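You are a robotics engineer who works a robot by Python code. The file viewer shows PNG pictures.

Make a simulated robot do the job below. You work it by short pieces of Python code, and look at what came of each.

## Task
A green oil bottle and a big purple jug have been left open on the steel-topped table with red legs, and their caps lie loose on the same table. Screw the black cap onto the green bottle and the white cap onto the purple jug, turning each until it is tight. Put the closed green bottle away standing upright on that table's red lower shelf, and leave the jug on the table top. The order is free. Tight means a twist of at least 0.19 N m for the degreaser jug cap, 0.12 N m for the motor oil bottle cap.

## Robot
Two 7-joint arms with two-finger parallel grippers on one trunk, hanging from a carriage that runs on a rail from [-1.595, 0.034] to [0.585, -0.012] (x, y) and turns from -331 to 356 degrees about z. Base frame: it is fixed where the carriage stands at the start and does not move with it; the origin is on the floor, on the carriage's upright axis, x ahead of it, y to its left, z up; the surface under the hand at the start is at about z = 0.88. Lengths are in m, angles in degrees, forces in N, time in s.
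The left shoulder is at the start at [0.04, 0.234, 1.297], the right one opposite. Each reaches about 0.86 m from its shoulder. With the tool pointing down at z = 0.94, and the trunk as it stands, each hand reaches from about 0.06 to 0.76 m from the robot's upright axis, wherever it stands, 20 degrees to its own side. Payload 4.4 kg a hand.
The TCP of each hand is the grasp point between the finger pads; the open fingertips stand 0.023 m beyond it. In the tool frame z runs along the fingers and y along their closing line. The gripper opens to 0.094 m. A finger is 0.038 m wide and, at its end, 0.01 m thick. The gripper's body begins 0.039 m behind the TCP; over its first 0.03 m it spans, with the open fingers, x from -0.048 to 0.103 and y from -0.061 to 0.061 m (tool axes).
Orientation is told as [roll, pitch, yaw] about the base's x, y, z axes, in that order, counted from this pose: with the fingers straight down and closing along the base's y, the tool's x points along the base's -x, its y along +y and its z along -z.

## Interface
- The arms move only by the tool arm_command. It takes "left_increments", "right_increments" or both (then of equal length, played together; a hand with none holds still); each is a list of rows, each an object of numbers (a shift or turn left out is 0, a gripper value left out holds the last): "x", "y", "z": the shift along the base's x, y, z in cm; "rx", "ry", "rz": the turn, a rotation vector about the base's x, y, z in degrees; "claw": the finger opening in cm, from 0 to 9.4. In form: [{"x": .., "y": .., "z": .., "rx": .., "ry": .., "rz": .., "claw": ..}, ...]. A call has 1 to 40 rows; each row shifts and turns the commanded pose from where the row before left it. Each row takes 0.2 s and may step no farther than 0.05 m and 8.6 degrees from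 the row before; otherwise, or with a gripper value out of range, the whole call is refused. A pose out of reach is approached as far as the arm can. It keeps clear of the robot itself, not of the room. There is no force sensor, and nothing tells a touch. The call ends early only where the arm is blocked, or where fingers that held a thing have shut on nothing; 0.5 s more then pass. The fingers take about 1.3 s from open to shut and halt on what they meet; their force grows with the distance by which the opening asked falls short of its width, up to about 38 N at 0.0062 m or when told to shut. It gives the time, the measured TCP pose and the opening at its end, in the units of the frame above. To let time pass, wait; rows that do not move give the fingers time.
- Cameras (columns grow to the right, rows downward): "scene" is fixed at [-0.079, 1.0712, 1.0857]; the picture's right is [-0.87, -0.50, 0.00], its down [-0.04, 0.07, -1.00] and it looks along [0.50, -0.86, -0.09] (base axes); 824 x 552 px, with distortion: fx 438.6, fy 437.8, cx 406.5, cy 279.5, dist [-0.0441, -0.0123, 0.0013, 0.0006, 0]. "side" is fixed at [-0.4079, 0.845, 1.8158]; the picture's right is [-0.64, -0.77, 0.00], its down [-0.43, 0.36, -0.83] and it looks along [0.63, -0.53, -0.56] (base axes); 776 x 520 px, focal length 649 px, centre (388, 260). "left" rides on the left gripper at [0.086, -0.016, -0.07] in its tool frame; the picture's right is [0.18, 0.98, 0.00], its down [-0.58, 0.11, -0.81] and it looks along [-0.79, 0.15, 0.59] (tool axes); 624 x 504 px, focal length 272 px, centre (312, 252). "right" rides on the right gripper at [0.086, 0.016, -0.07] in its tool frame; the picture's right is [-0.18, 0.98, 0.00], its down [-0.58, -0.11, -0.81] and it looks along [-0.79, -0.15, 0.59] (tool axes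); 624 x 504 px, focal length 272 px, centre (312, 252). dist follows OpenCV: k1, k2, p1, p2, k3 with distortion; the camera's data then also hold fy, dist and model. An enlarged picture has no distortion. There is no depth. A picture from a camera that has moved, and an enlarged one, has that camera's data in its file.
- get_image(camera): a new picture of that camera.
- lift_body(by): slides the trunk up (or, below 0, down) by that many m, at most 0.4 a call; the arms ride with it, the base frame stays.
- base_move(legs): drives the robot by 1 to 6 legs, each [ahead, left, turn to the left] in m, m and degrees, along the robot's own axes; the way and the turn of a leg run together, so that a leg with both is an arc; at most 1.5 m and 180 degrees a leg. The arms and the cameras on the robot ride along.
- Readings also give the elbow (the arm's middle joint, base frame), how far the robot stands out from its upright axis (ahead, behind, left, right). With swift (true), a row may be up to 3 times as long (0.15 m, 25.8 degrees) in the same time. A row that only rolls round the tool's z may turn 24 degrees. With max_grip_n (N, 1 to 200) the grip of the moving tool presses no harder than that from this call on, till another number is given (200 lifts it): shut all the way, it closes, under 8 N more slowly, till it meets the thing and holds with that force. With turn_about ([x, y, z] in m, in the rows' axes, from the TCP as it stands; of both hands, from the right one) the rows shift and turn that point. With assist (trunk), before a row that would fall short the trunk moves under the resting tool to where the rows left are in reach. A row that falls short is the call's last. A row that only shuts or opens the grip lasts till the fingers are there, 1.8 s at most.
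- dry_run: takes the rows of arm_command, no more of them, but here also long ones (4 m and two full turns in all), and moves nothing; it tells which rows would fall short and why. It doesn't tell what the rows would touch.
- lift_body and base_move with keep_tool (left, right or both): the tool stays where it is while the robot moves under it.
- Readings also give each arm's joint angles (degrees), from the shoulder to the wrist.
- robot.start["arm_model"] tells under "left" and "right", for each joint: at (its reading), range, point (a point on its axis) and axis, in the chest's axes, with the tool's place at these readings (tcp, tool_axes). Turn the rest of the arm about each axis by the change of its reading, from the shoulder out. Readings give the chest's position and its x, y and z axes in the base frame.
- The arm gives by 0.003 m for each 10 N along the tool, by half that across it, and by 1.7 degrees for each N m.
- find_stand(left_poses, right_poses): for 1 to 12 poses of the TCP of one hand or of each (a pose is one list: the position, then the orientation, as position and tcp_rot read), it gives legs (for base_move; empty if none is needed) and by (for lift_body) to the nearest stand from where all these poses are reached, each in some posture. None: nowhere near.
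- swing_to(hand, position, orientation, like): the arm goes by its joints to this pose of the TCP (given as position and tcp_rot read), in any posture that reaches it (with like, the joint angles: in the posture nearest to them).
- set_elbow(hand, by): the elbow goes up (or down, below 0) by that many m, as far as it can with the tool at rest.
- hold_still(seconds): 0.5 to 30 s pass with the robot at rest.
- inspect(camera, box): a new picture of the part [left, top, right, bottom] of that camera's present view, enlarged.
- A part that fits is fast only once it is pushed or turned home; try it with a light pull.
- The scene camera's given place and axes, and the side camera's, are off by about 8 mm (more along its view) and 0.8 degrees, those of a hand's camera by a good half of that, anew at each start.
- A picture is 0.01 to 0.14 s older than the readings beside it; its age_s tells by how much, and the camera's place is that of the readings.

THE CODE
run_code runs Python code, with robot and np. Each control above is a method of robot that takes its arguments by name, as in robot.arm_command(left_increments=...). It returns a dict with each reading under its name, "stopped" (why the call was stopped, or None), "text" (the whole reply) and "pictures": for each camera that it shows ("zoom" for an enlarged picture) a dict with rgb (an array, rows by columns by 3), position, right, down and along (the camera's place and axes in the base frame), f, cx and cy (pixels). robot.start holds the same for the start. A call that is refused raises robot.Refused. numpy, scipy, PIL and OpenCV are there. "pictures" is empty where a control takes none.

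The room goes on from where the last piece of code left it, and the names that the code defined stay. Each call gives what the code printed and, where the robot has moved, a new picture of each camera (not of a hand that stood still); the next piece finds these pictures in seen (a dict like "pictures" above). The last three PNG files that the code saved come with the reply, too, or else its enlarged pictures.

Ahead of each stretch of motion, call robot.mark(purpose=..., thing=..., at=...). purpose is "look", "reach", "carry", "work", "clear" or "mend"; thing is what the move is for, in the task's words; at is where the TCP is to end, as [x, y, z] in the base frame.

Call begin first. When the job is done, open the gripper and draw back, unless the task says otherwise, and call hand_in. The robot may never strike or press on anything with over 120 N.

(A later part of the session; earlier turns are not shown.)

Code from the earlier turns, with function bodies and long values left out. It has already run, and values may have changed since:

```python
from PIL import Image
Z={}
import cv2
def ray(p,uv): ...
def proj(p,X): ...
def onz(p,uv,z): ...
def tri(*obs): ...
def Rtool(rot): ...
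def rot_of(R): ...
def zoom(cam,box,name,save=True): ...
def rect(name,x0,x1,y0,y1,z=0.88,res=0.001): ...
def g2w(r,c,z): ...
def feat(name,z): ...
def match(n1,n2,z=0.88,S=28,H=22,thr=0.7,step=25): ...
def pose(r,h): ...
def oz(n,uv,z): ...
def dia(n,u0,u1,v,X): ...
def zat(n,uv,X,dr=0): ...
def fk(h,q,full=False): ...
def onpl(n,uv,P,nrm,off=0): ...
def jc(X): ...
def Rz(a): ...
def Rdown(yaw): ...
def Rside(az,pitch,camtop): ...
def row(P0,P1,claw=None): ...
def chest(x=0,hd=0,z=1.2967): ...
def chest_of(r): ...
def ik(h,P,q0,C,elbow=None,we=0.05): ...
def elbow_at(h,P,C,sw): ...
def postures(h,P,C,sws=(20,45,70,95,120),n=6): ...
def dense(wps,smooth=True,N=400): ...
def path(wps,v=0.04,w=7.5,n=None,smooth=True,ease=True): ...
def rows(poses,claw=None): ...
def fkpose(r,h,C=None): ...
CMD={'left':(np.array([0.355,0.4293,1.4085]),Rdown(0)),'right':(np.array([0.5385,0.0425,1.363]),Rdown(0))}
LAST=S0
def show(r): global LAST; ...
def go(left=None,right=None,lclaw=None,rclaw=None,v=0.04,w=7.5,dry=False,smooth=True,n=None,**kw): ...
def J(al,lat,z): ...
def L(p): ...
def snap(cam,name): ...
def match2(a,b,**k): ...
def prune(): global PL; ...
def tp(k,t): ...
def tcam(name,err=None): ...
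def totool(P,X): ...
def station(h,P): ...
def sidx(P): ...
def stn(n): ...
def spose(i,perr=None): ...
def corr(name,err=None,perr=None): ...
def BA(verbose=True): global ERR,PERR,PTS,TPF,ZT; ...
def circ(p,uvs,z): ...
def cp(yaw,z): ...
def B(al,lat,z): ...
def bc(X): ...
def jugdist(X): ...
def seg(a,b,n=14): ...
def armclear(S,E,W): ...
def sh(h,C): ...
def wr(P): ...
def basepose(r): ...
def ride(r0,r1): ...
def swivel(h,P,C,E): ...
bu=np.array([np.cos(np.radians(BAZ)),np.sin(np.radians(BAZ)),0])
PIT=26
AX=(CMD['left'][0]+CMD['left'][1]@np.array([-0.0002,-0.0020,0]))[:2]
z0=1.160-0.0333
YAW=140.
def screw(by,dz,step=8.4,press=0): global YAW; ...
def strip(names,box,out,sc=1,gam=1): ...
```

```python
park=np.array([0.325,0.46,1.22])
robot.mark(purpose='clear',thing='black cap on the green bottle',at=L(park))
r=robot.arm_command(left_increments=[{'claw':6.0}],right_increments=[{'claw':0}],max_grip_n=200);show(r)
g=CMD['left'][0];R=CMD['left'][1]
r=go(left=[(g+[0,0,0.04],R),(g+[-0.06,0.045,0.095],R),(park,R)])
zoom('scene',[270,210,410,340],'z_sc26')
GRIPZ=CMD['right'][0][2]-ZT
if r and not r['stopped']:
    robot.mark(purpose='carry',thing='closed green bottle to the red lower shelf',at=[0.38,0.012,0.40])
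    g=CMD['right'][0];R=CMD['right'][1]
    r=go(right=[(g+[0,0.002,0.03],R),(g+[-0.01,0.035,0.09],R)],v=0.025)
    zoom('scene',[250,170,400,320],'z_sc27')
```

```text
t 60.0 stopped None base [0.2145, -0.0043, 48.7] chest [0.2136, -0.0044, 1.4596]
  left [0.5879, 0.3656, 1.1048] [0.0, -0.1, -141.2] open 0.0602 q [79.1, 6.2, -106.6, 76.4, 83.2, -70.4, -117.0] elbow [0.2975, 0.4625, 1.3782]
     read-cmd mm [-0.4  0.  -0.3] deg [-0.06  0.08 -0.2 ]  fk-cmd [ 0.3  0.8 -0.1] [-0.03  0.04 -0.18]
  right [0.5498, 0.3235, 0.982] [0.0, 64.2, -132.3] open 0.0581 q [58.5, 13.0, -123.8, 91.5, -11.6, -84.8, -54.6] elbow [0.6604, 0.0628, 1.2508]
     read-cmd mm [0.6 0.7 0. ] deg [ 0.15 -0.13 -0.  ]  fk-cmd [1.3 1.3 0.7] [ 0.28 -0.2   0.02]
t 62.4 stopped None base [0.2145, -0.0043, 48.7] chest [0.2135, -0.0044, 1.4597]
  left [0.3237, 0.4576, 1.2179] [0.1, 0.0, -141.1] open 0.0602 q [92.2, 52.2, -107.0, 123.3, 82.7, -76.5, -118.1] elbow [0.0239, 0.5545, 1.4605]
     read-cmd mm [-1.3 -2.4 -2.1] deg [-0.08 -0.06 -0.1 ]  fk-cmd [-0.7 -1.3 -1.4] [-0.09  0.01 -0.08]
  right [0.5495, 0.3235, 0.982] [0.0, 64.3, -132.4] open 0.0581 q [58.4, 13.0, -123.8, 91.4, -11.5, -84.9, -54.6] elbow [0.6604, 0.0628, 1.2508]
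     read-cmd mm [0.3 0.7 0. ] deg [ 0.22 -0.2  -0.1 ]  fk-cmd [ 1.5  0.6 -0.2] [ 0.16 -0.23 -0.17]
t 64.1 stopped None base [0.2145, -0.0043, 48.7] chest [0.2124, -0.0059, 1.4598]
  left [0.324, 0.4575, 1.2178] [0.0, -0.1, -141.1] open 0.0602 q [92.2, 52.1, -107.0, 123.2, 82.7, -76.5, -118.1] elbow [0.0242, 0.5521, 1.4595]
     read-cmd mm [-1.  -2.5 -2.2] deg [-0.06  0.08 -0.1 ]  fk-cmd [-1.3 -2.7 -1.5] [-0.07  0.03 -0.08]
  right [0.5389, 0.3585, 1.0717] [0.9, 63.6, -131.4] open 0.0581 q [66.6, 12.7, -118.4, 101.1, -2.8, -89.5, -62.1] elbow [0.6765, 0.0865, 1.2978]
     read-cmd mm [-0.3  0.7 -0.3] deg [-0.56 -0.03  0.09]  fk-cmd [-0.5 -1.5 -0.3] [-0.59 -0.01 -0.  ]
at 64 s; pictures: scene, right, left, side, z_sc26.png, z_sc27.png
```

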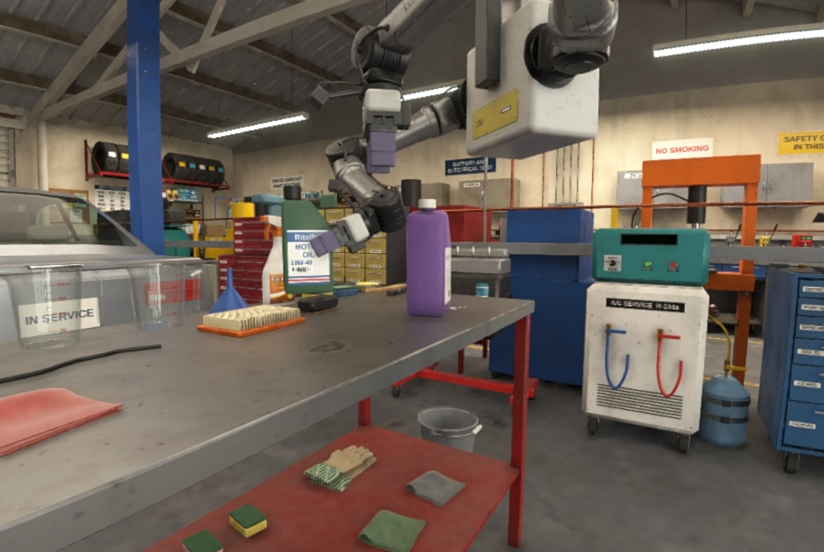

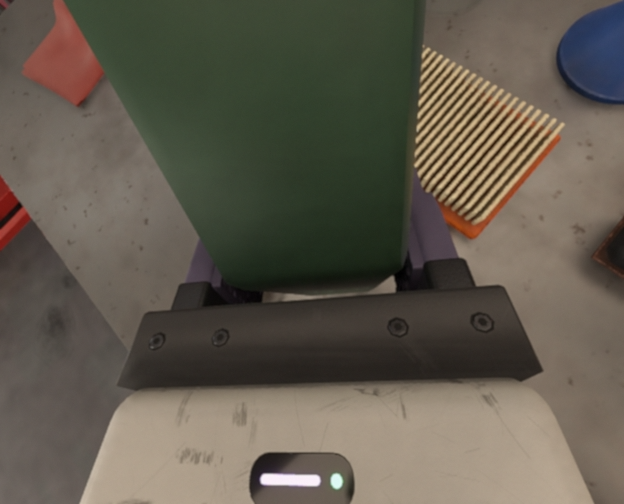

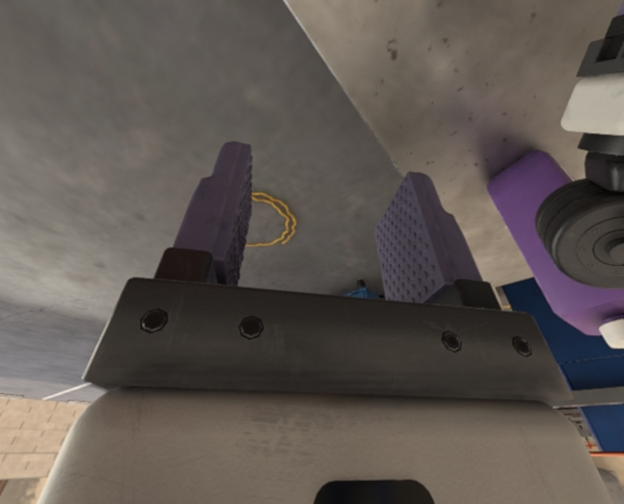

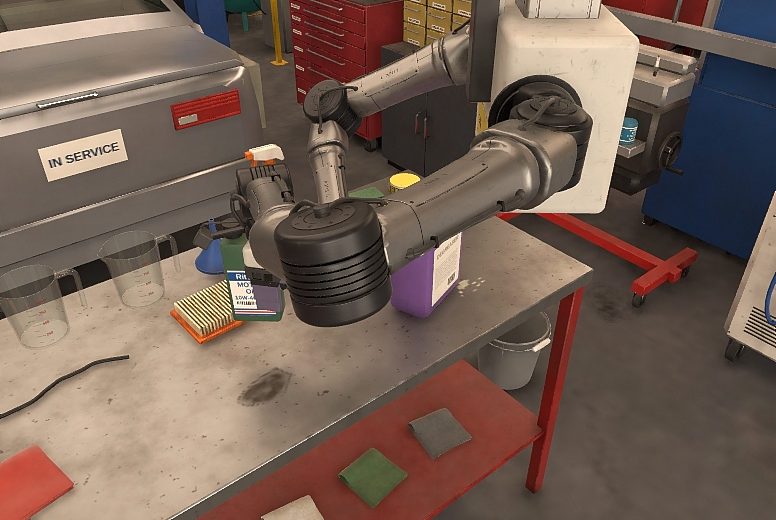

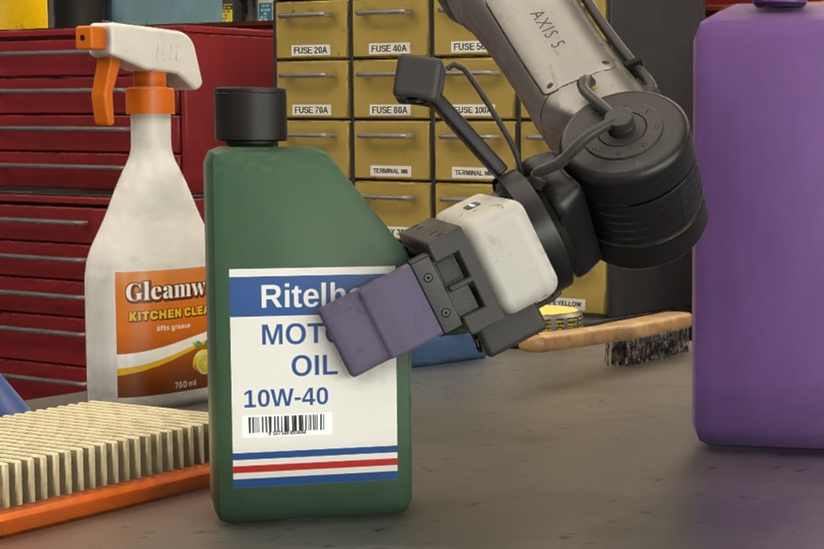

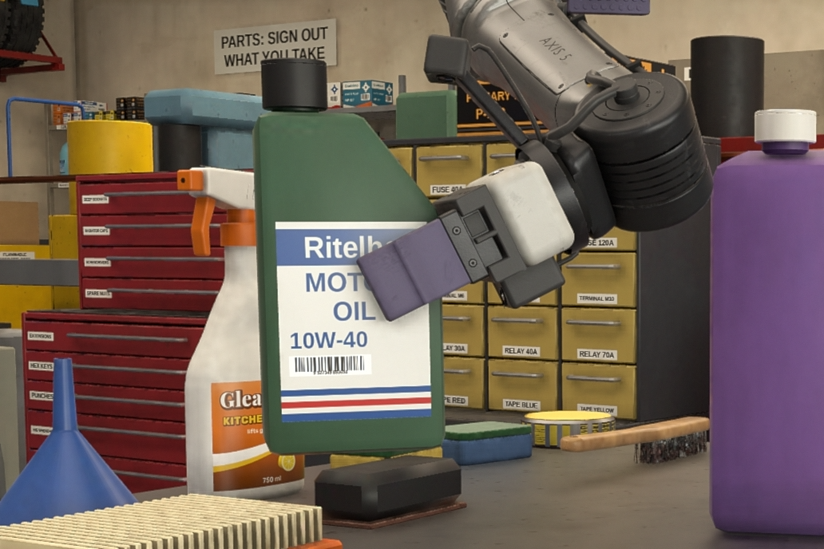

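```python
C1=chest_of(LAST);P=CMD['right']
pts=np.array([sh('right',C1),LAST['right_elbow'],wr(P),P[0],P[0]+bu*0.055])
rel=(pts-C1[0])@C1[1]
def clr(x,hd):
    C=chest(x,hd,C1[0][2]);w=rel@C[1].T+C[0]
    return min(armclear(*w[:3]),jugdist(seg(w[2],w[3])).min()-0.07,jugdist(w[4:5])[0]-0.04),w
for legs in ([(-0.28,12)],[(-0.02,48.7),(-0.29,14)],[(-0.05,48.7),(-0.28,20)],[(-0.27,30)]):
    x,h=0.2145,48.7;o=[]
    for x1,h1 in legs:
        for s in np.linspace(0,1,10): o.append(clr(x+(x1-x)*s,h+(h1-h)*s)[0])
        x,h=x1,h1
    w=clr(x,h)[1];print(legs,np.round(o,3),'\n',w.round(3))
    C=chest(x,h,0.87);PP=(np.array([0.385,0.012,0.40]),Rside(0,PIT,True));print('reach',np.linalg.norm(sh('right',C)-wr(PP)));postures('right',PP,C,(60,90))
zoom('side',[330,385,560,520],'z_si19');zoom('scene',[340,440,530,552],'z_sc28')
```

```text
[(-0.28, 12)] [0.072 0.041 0.023 0.005 0.018 0.051 0.083 0.081 0.093 0.114] 
 [[-0.192 -0.215  1.46 ]
 [ 0.147 -0.198  1.298]
 [ 0.057  0.074  1.143]
 [ 0.2    0.102  1.072]
 [ 0.254  0.112  1.072]]
reach 0.6300296058648843
  60 [ 0.15 -0.19  0.71] [[68, 10, -130, 63, 4, -60, -48]]
  90 [ 0.11 -0.23  0.65] [[55, 17, -100, 63, -11, -59, -67]]
[(-0.02, 48.7), (-0.29, 14)] [0.072 0.065 0.059 0.056 0.056 0.057 0.053 0.045 0.041 0.041 0.041 0.038 0.044 0.062 0.09  0.116 0.146 0.14  0.134 0.134] 
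 [[-0.195 -0.212  1.46 ]
 [ 0.144 -0.183  1.298]
 [ 0.044  0.086  1.143]
 [ 0.186  0.118  1.072]
 [ 0.24   0.131  1.072]]
reach 0.6304209057478414
  60 [ 0.15 -0.19  0.71] [[68, 13, -129, 63, 4, -60, -48]]
  90 [ 0.11 -0.23  0.65] [[54, 19, -99, 63, -11, -59, -67]]
[(-0.05, 48.7), (-0.28, 20)] [0.072 0.064 0.058 0.056 0.058 0.056 0.047 0.041 0.041 0.045 0.045 0.045 0.053 0.068 0.09  0.113 0.139 0.168 0.171 0.167] 
 [[-0.162 -0.201  1.46 ]
 [ 0.171 -0.137  1.298]
 [ 0.044  0.12   1.143]
 [ 0.182  0.167  1.072]
 [ 0.234  0.185  1.072]]
reach 0.6047475149000798
  60 [ 0.18 -0.19  0.72] [[68, 21, -128, 72, 3, -66, -46]]
  90 [ 0.14 -0.24  0.65] [[52, 27, -96, 72, -12, -64, -66]]
[(-0.27, 30)] [0.072 0.05  0.04  0.027 0.031 0.04  0.063 0.101 0.141 0.189] 
 [[-0.118 -0.177  1.46 ]
 [ 0.199 -0.056  1.298]
 [ 0.029  0.174  1.143]
 [ 0.157  0.245  1.072]
 [ 0.205  0.271  1.072]]
reach 0.568216919323101
  60 [ 0.23 -0.2   0.72] [[66, 34, -125, 83, 0, -74, -43]]
  90 [ 0.18 -0.25  0.65] [[44, 40, -88, 83, -15, -71, -65]]
at 64 s; pictures: z_si19.png, z_sc28.png
```

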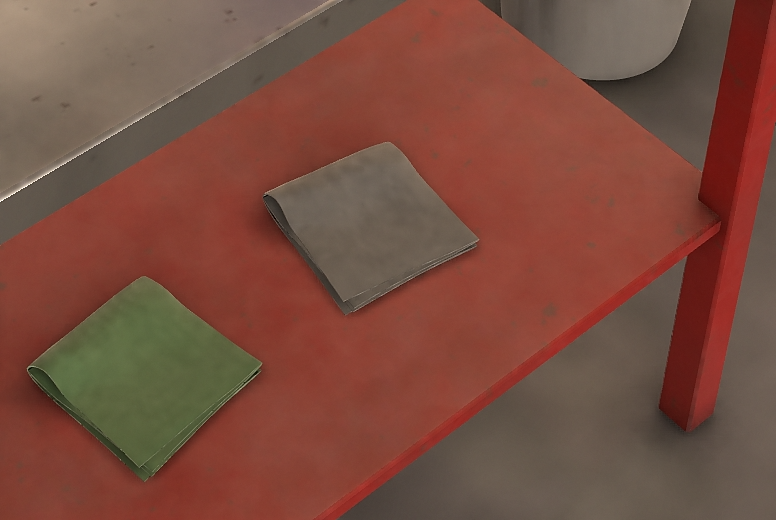

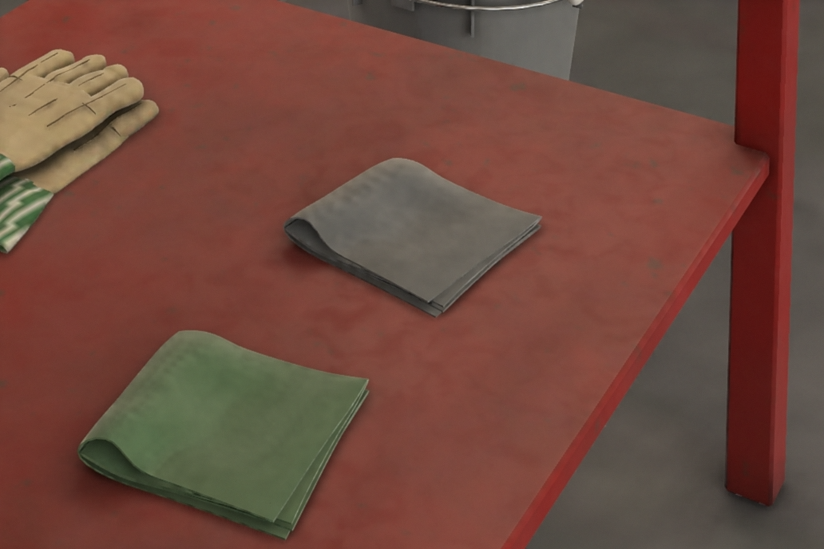

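```python
for k,a,b in [('stain',(549,311),(654,264)),('grey',(349,314),(439,317)),('green',(145,480),(285,540)),('corner',(721,220),(769,153)),('greenT',(262,362),(369,378)),('foot',(690,431),(770,504))]:
    print(k,tri((corr('z_si19'),a),(corr('z_sc28'),b)))
def leg(hd,dx,turn):
    th=np.radians(turn);v=Rz(-hd-turn/2)@np.array([dx,-0.0211*dx,0])
    if abs(th)>1e-6: v=v/(np.sin(th/2)/(th/2))
    return [round(float(v[0]),4),round(float(v[1]),4),float(turn)]
r0=LAST;r=robot.base_move(legs=[leg(48.7,-0.285,0),leg(48.7,-0.25,-28.7)]);ride(r0,r);show(r)
print(r['trunk travel left (down, up)'],r['stands out'])
```

```text
stain (array([ 0.327 , -0.1643,  0.3009]), array([0., 0.]))
grey (array([ 0.4352, -0.0337,  0.2984]), array([0., 0.]))
green (array([0.422 , 0.1994, 0.2984]), array([0.0001, 0.0001]))
corner (array([ 0.2964, -0.354 ,  0.3019]), array([0.0007, 0.0007]))
greenT (array([0.4406, 0.0601, 0.3079]), array([0.0002, 0.0002]))
foot (array([ 0.2898, -0.3644, -0.001 ]), array([0.0004, 0.0004]))
t 67.8 stopped None base [-0.3182, 0.003, 20.0] chest [-0.3231, 0.006, 1.4602]
  left [-0.0009, 0.3589, 1.2177] [0.0, 0.0, -169.9] open 0.0602 q [92.2, 52.1, -107.0, 123.2, 82.7, -76.5, -118.1] elbow [-0.2178, 0.5877, 1.4585]
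     read-cmd mm [-1.  -1.  -2.7] deg [ 0.01  0.   -0.09]  fk-cmd [-2.4 -1.7 -1.5] [-0.05  0.06 -0.08]
  right [0.1386, 0.1659, 1.0724] [0.2, 63.8, -160.9] open 0.0581 q [66.5, 12.8, -118.4, 101.2, -3.2, -89.5, -61.9] elbow [0.1317, -0.1403, 1.2975]
     read-cmd mm [ 0.  -1.2  0. ] deg [-0.14  0.17  0.03]  fk-cmd [-1.5 -1.3 -0.2] [-0.21  0.17  0.07]
[-0.597, 0.173] [0.538, 0.094, 0.585, 0.359]
at 68 s; pictures: scene, right, left, side
```

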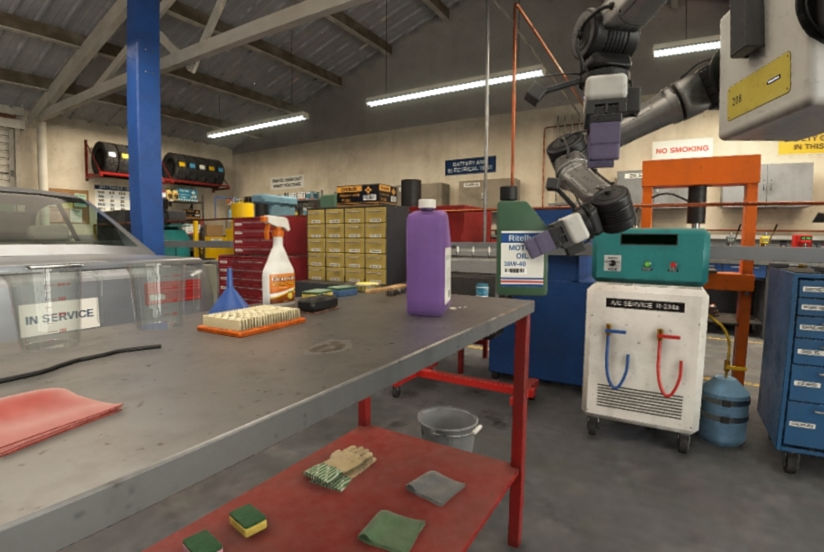

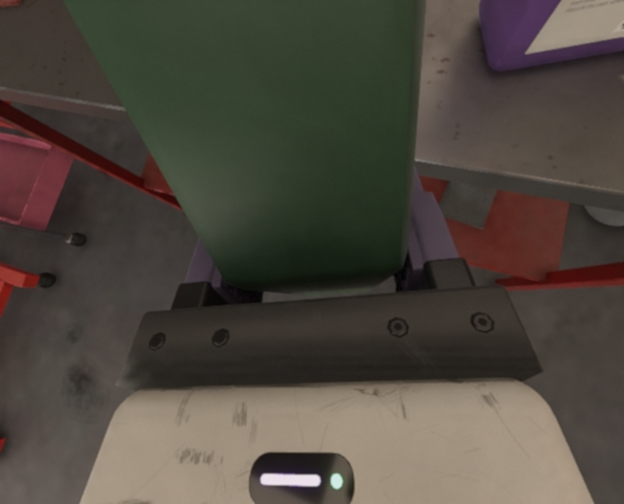

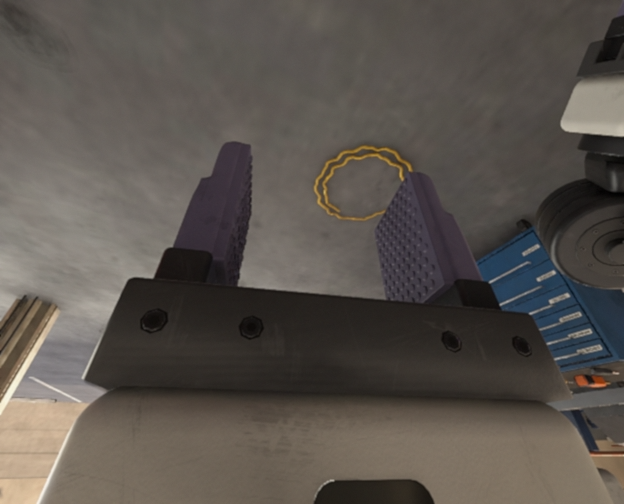

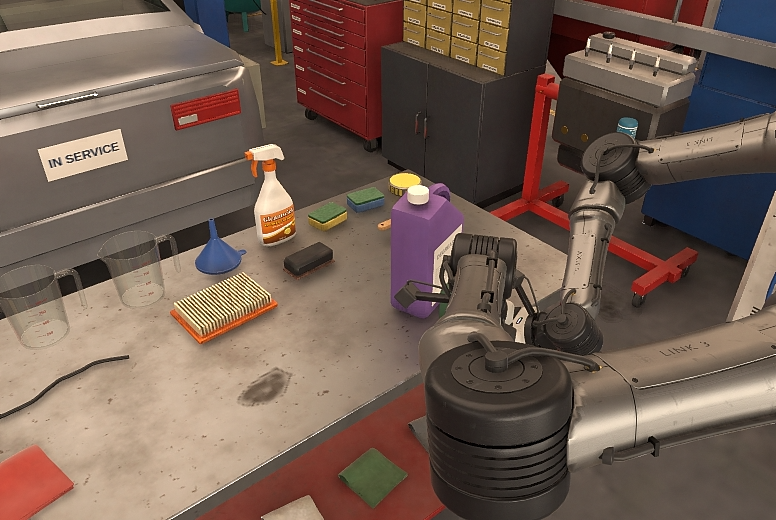

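```python
for by in(-0.4,-0.185):
    r0=LAST;r=robot.lift_body(by=by)
    dz=r['chest position'][2]-r0['chest position'][2]
    for h in CMD: CMD[h]=(CMD[h][0]+[0,0,dz],CMD[h][1])
    show(r)
    if r['stopped']: break
ZS=0.2995
Rp=Rside(-1,PIT-0.3,True)
WS=[(np.array([0.26,0.05,0.475]),Rside(5,PIT,True)),(np.array([0.372,0.0135,ZS+GRIPZ+0.025]),Rp)]
go(right=WS,dry=True)
```

```text
t 73.1 stopped None base [-0.3187, 0.003, 20.0] chest [-0.322, 0.007, 1.0599]
  left [-0.0006, 0.3564, 0.8183] [0.0, 0.0, -169.9] open 0.0602 q [92.3, 52.1, -106.9, 123.2, 82.8, -76.6, -118.2] elbow [-0.2204, 0.5872, 1.0616]
     read-cmd mm [-0.7 -3.5 -1.8] deg [ 0.01  0.   -0.09]  fk-cmd [-0.8 -0.8 -0.3] [-0.02  0.01 -0.18]
  right [0.1371, 0.1652, 0.6714] [0.2, 63.8, -161.0] open 0.0581 q [66.6, 12.8, -118.5, 101.3, -3.1, -89.5, -61.8] elbow [0.1312, -0.1399, 0.9005]
     read-cmd mm [-1.5 -1.9 -0.7] deg [-0.14  0.17 -0.07]  fk-cmd [-0.6 -0.7 -0.1] [-0.2   0.24  0.07]
t 76.0 stopped None base [-0.3187, 0.003, 20.0] chest [-0.3229, 0.0061, 0.8752]
  left [-0.0009, 0.3587, 0.6334] [0.0, 0.1, -170.0] open 0.0602 q [92.0, 52.1, -106.9, 123.1, 82.6, -76.6, -118.2] elbow [-0.2179, 0.5886, 0.8768]
     read-cmd mm [-1.  -1.2 -2. ] deg [ 0.03 -0.09 -0.19]  fk-cmd [-2.  -1.2 -2.2] [ 0.04  0.12 -0.13]
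  right [0.1373, 0.1657, 0.4872] [0.2, 63.8, -161.0] open 0.0581 q [66.5, 12.8, -118.4, 101.2, -3.2, -89.5, -61.8] elbow [0.1282, -0.1392, 0.7153]
     read-cmd mm [-1.3 -1.4 -0.2] deg [-0.14  0.17 -0.07]  fk-cmd [-1.2 -1.2 -0.1] [-0.1   0.19  0.  ]
DRY 9 every row is in reach
at 76 s; pictures: scene, right, left, side
```

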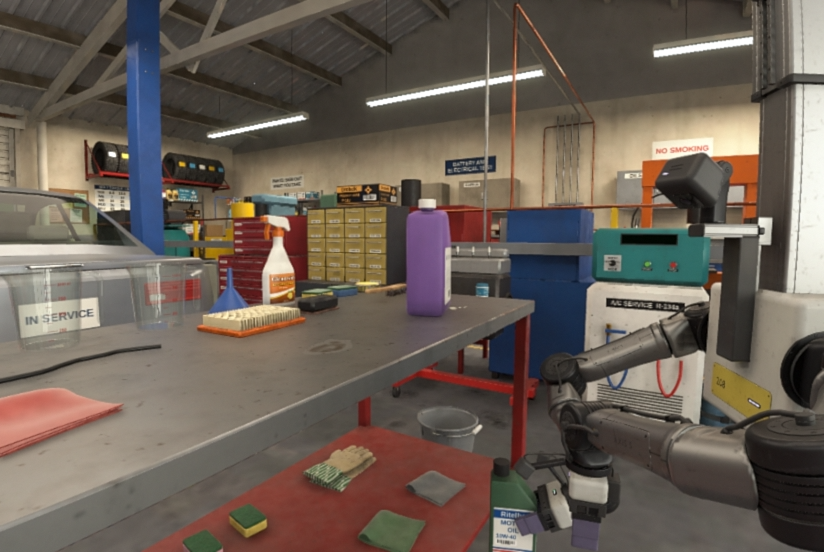

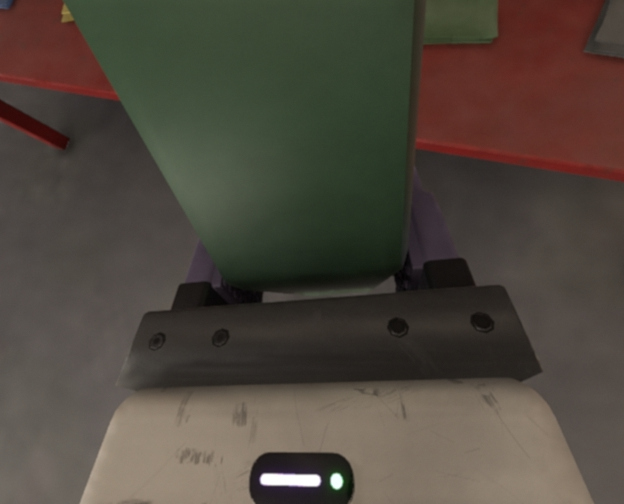

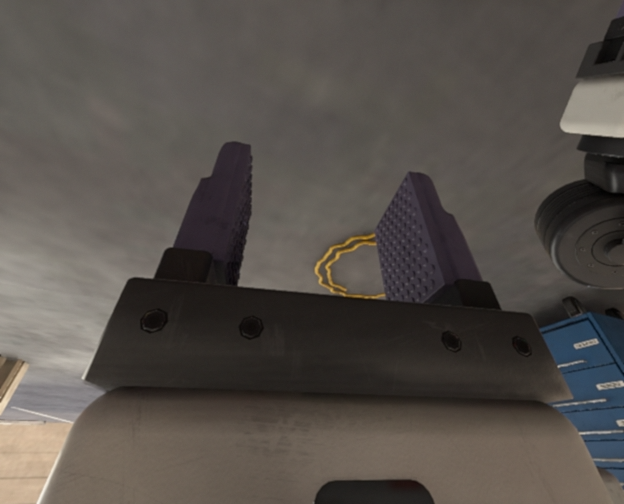

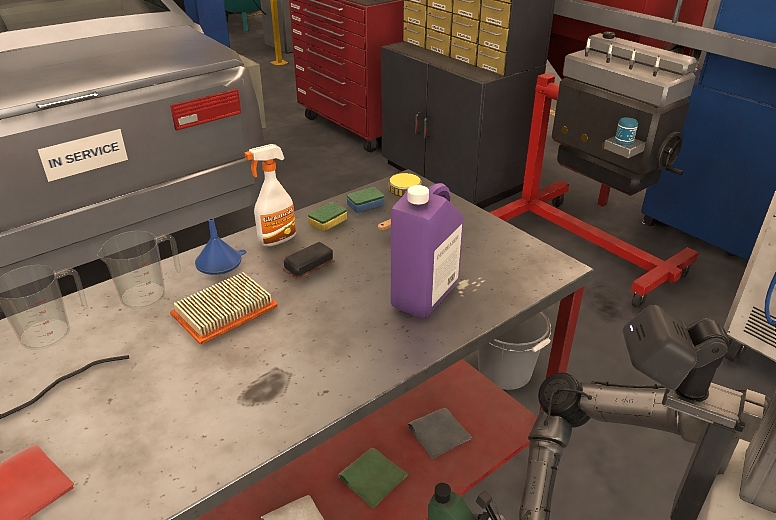

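```python
snap('right','r4');zoom('right',[420,0,624,200],'z_r11',False)
print('grey',oz('r4',(585,51),ZS),'green',oz('r4',(497,38),ZS+0.005),'edge',oz('r4',(420,142),ZS),oz('r4',(620,171),ZS))
r=go(right=WS,v=0.032)
zoom('scene',[380,425,560,545],'z_sc29');zoom('side',[350,390,530,510],'z_si20');snap('right','r5')
Image.fromarray(Z['z_r11']['rgb']).save('a.png')
```

```text
grey [ 0.4368 -0.029   0.2995] green [0.4408 0.0616 0.3045] edge [0.3056 0.1188 0.2995] [ 0.3041 -0.074   0.2995]
t 79.3 stopped None base [-0.3187, 0.003, 20.0] chest [-0.322, 0.0064, 0.8757]
  left [-0.0019, 0.3586, 0.6344] [0.0, 0.0, -170.0] open 0.0602 q [92.1, 52.1, -106.9, 123.1, 82.7, -76.6, -118.2] elbow [-0.2189, 0.5873, 0.8761]
     read-cmd mm [-2.  -1.3 -1. ] deg [ 0.01  0.   -0.19]  fk-cmd [-1.  -0.9 -1.1] [ 0.01  0.13 -0.11]
  right [0.3721, 0.0117, 0.427] [0.2, 64.0, 179.3] open 0.0581 q [65.6, 24.0, -116.5, 69.3, 0.3, -63.4, -55.4] elbow [0.1369, -0.2108, 0.7144]
     read-cmd mm [ 0.1 -1.8  0.7] deg [-0.08  0.3   0.12]  fk-cmd [ 1.1 -1.6  1.7] [-0.16  0.2   0.04]
at 79 s; pictures: scene, right, side, z_sc29.png, z_si20.png, a.png
```

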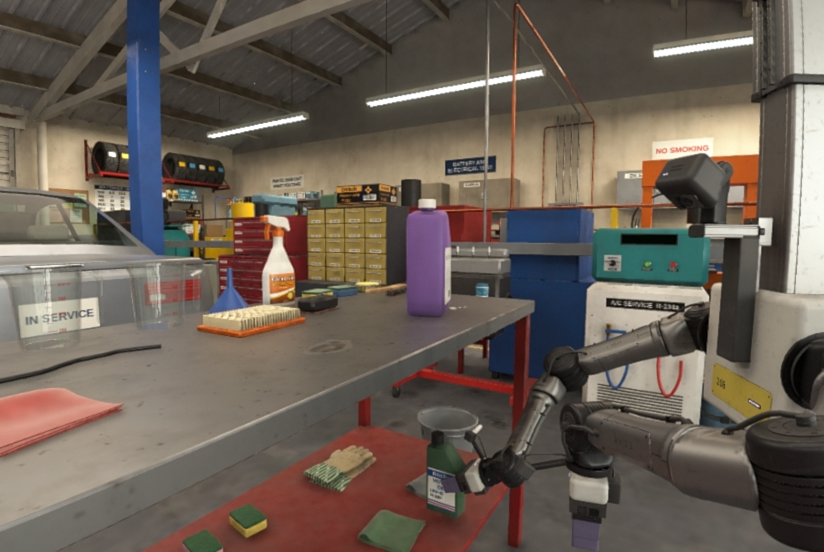

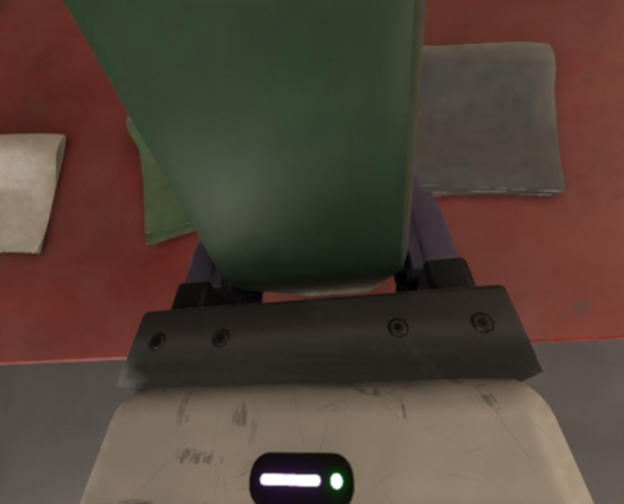

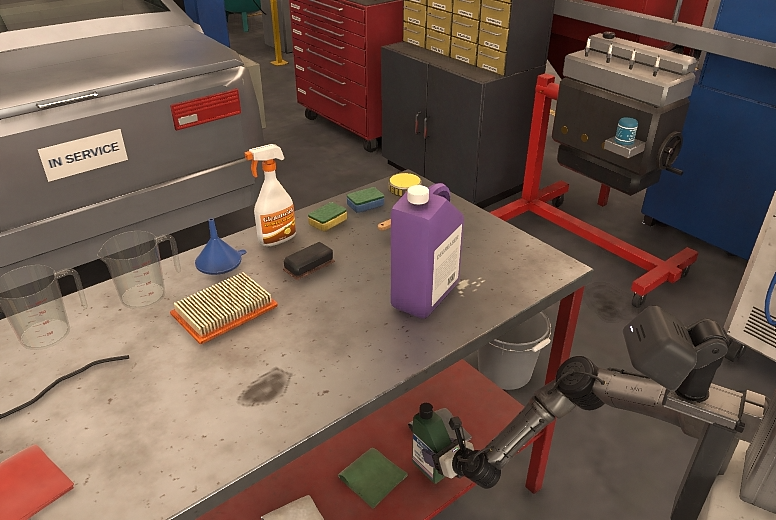

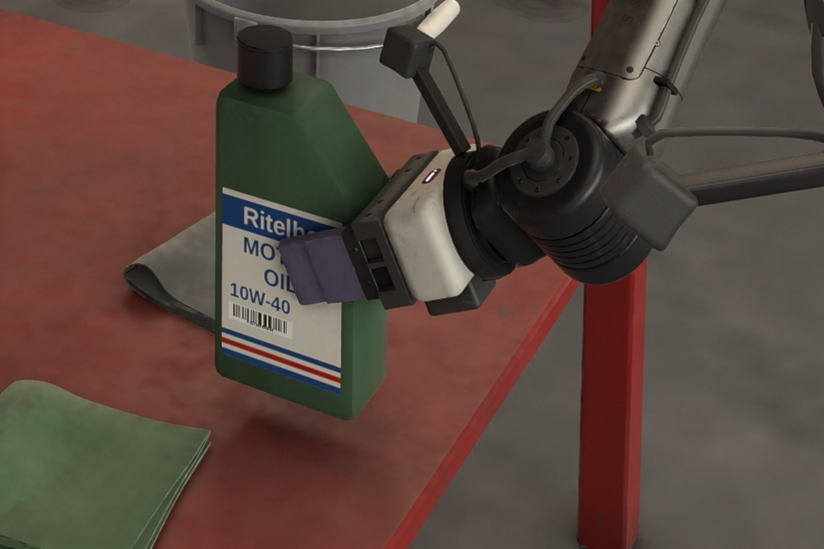

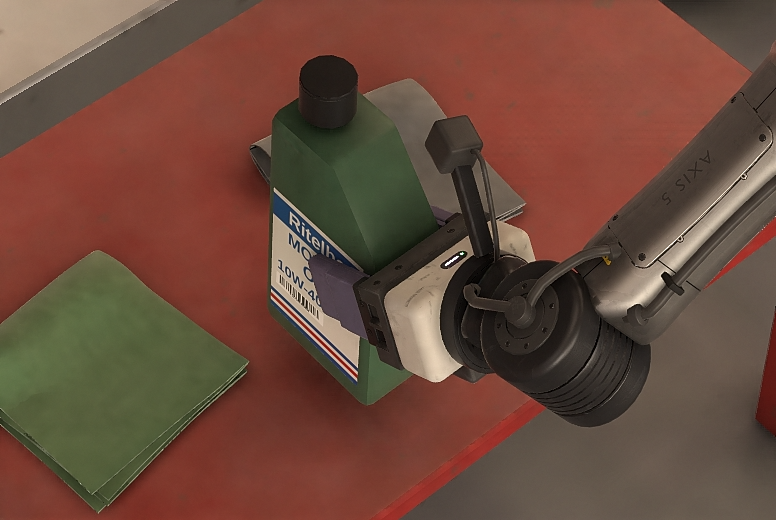

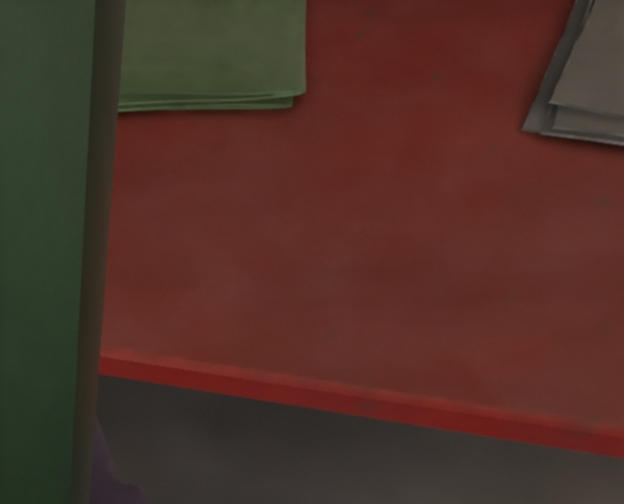

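```python
for k,a,b in [('labTL',(273.5,186),(223,187)),('labBL',(271.5,298),(222,353)),('labBR',(356,386),(341,395)),('cap',(328.5,76),(265,38))]:
    print(k,tri((corr('z_si20'),a),(corr('z_sc29'),b)),PTS.get(k))
print(ZT)
print('stain',tri((corr('r5'),(580,306)),(corr('z_si19'),(549,311)),(corr('z_sc28'),(654,264))))
print('green',tri((corr('r5'),(147,244)),(corr('z_si19'),(145,480)),(corr('z_sc28'),(285,540))))
for z in(0.296,0.30,0.304):
    a,b=oz('r5',(580,306),z),oz('r5',(147,244),z);print(z,a,b,np.linalg.norm(a-b))
print(np.linalg.norm(np.array([0.327,-0.1643])-[0.422,0.1994]))
```

```text
labTL (array([0.4441, 0.04  , 0.456 ]), array([0.0002, 0.0002])) [0.586  0.4599 1.0112]
labBL (array([0.4465, 0.0355, 0.3429]), array([0.0008, 0.0008])) [0.5854 0.4608 0.9012]
labBR (array([0.3608, 0.0423, 0.3473]), array([0.0002, 0.0002])) [0.5312 0.4005 0.8973]
cap (array([0.4303, 0.0106, 0.5448]), array([0.0002, 0.0002])) None
0.8802295103472272
stain (array([ 0.3266, -0.1631,  0.3015]), array([0.0008, 0.0007, 0.0001]))
green (array([0.4197, 0.2021, 0.3019]), array([0.0006, 0.0011, 0.0009]))
0.296 [ 0.3263 -0.166   0.296 ] [0.4209 0.2073 0.296 ] 0.3850607245693486
0.3 [ 0.3266 -0.1632  0.3   ] [0.4196 0.2039 0.3   ] 0.37871614358978917
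0.304 [ 0.327  -0.1605  0.304 ] [0.4184 0.2005 0.304 ] 0.37237156261022974
0.37590250065675274
at 79 s; pictures: none, as the robot has not moved
```

```python
g=CMD['right'][0]
r=go(right=[(g+[0,0.003,-0.0255],Rside(-1,PIT-0.1,True))],v=0.007)
zoom('scene',[380,425,560,545],'z_sc30');zoom('side',[350,390,530,510],'z_si21')
```

```text
t 80.7 stopped None base [-0.3187, 0.003, 20.0] chest [-0.3218, 0.0061, 0.8758]
  left [-0.0016, 0.3582, 0.6344] [0.0, 0.0, -170.0] open 0.0602 q [92.1, 52.1, -106.9, 123.1, 82.7, -76.6, -118.2] elbow [-0.2189, 0.5873, 0.8761]
     read-cmd mm [-1.7 -1.7 -1. ] deg [ 0.01  0.   -0.19]  fk-cmd [-0.7 -1.3 -1.1] [-0.    0.11 -0.11]
  right [0.373, 0.0162, 0.4021] [0.0, 64.2, 179.1] open 0.0581 q [62.6, 21.1, -116.2, 62.9, -1.4, -60.8, -53.7] elbow [0.1239, -0.1947, 0.6962]
     read-cmd mm [ 1.  -0.3  1.3] deg [-0.  -0.1  0.1]  fk-cmd [2.3 0.1 2.2] [ 0.   -0.19  0.13]
at 81 s; pictures: scene, right, side, z_sc30.png, z_si21.png
```

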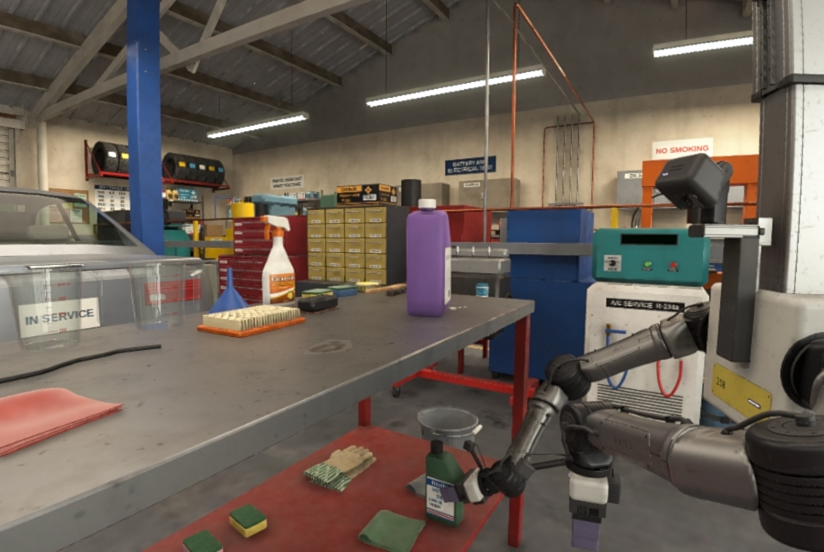

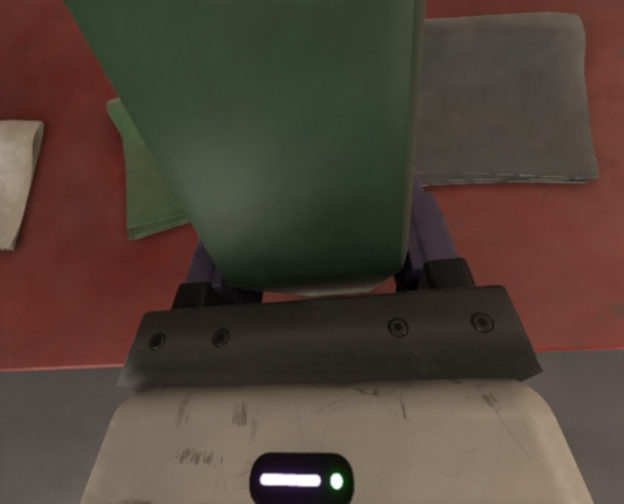

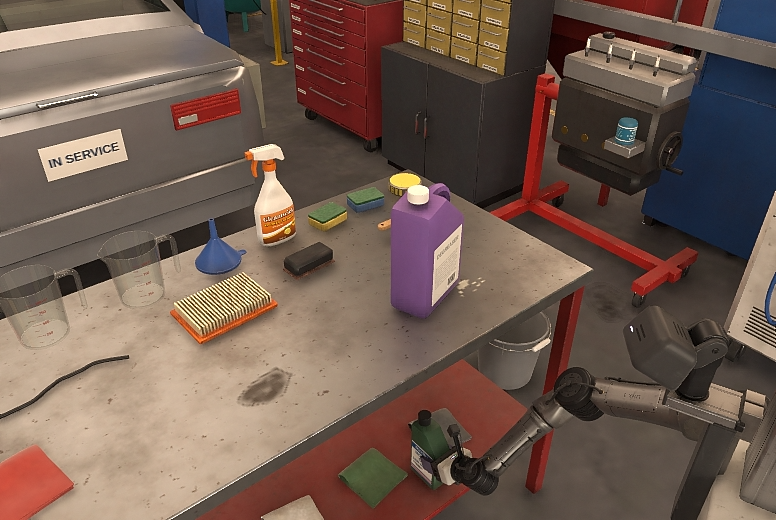

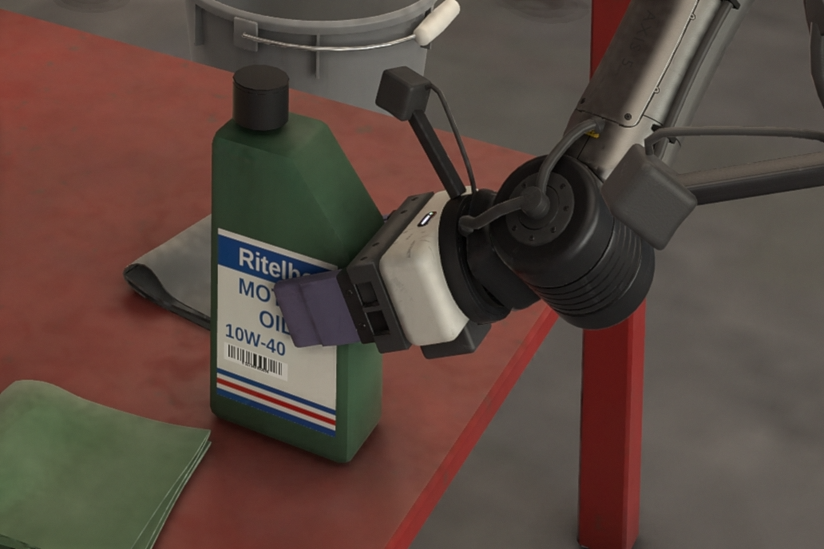

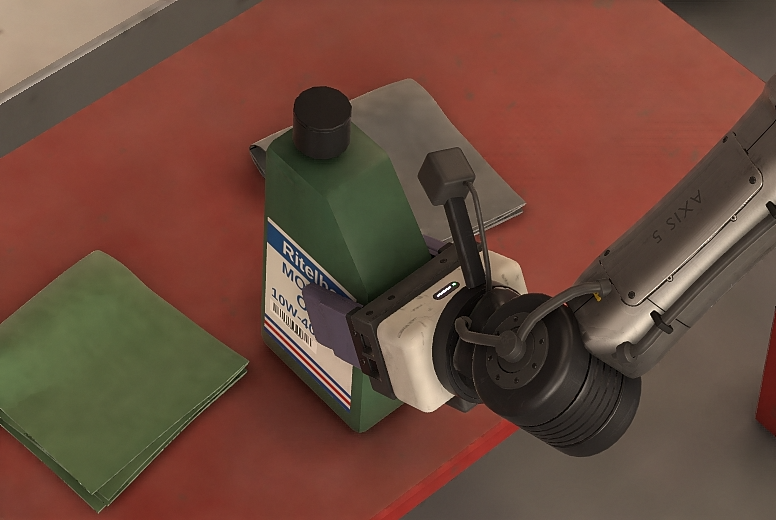

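```python
g,R=CMD['right'];T=(g-R[:,2]*0.18,R)
robot.mark(purpose='clear',thing='green bottle on the red lower shelf',at=L(T[0]))
r=robot.arm_command(right_increments=[{'claw':9.4}]);show(r)
r=go(right=[T])
zoom('scene',[380,425,560,545],'z_sc31');zoom('side',[350,390,530,510],'z_si22');zoom('scene',[385,160,475,220],'z_sc32')
```

```text
t 82.7 stopped None base [-0.3187, 0.003, 20.0] chest [-0.3215, 0.0064, 0.8747]
  left [-0.0002, 0.3586, 0.6342] [0.0, 0.1, -170.0] open 0.0602 q [92.1, 52.1, -106.9, 123.1, 82.7, -76.6, -118.2] elbow [-0.2189, 0.5873, 0.8761]
     read-cmd mm [-0.3 -1.3 -1.2] deg [ 0.03 -0.09 -0.19]  fk-cmd [-0.3 -1.  -2. ] [ 0.    0.09 -0.11]
  right [0.3724, 0.0152, 0.4007] [0.3, 63.9, 179.1] open 0.0938 q [62.5, 21.3, -116.2, 63.2, -1.2, -60.9, -53.8] elbow [0.129, -0.197, 0.6954]
     read-cmd mm [ 0.4 -1.3 -0.1] deg [-0.13  0.2  -0.17]  fk-cmd [ 1.2 -1.3 -0.2] [-0.08  0.1   0.01]
t 84.5 stopped None base [-0.3187, 0.003, 20.0] chest [-0.3213, 0.0064, 0.8751]
  left [0.0, 0.3586, 0.6343] [0.0, 0.1, -170.0] open 0.0602 q [92.0, 52.1, -106.9, 123.1, 82.6, -76.6, -118.2] elbow [-0.2189, 0.5873, 0.8761]
     read-cmd mm [-0.1 -1.3 -1.1] deg [ 0.03 -0.09 -0.19]  fk-cmd [-0.2 -1.  -2.2] [ 0.03  0.1  -0.13]
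  right [0.2113, 0.0159, 0.4804] [0.3, 63.9, 179.1] open 0.0938 q [65.7, 29.9, -117.0, 105.5, -2.2, -94.1, -55.3] elbow [0.1335, -0.2506, 0.7243]
     read-cmd mm [ 1.2 -3.4  1. ] deg [-0.13  0.2  -0.17]  fk-cmd [ 0.9 -2.5  0.4] [-0.08  0.18  0.06]
at 85 s; pictures: scene, right, side, z_sc31.png, z_si22.png, z_sc32.png
```

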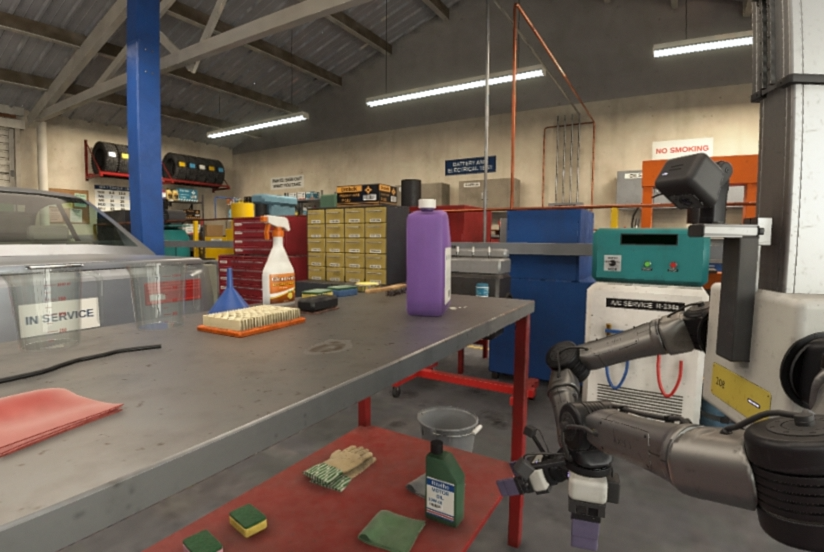

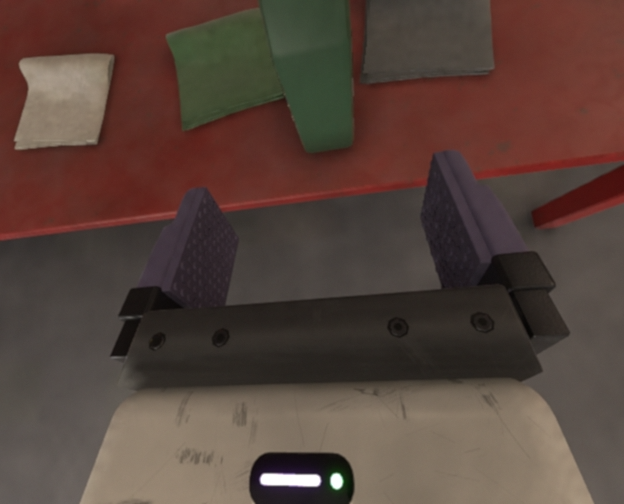

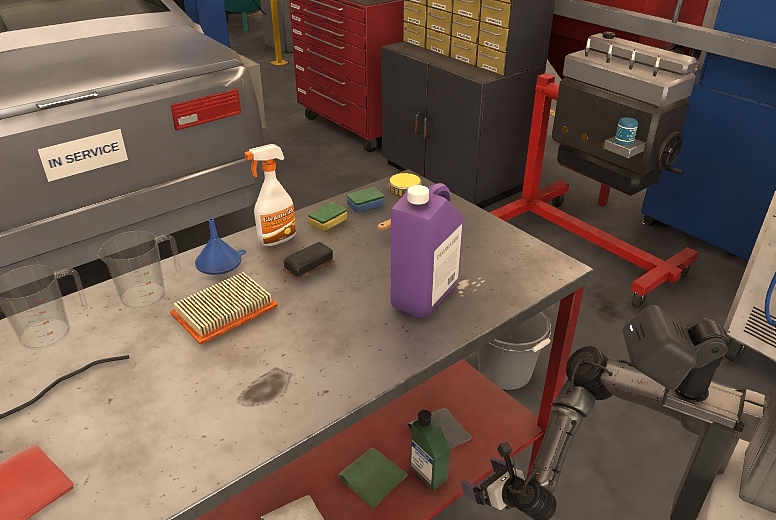

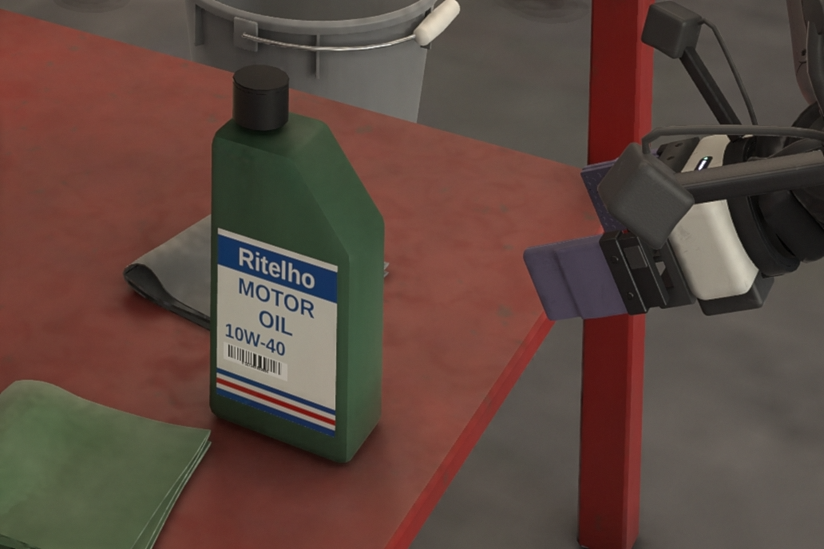

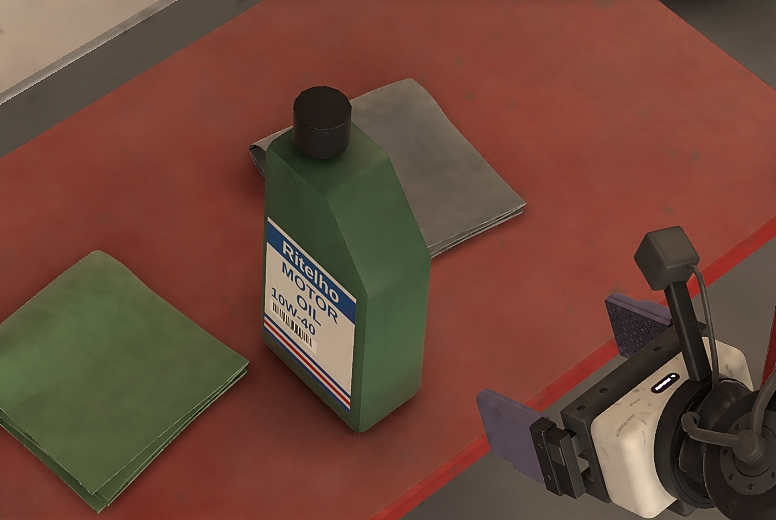

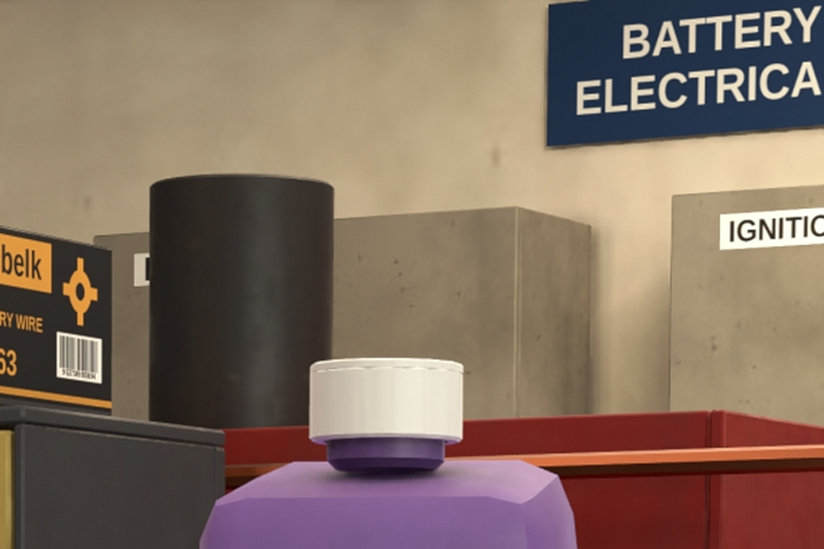

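Request:
hand_in()

```text
Handed in.
```

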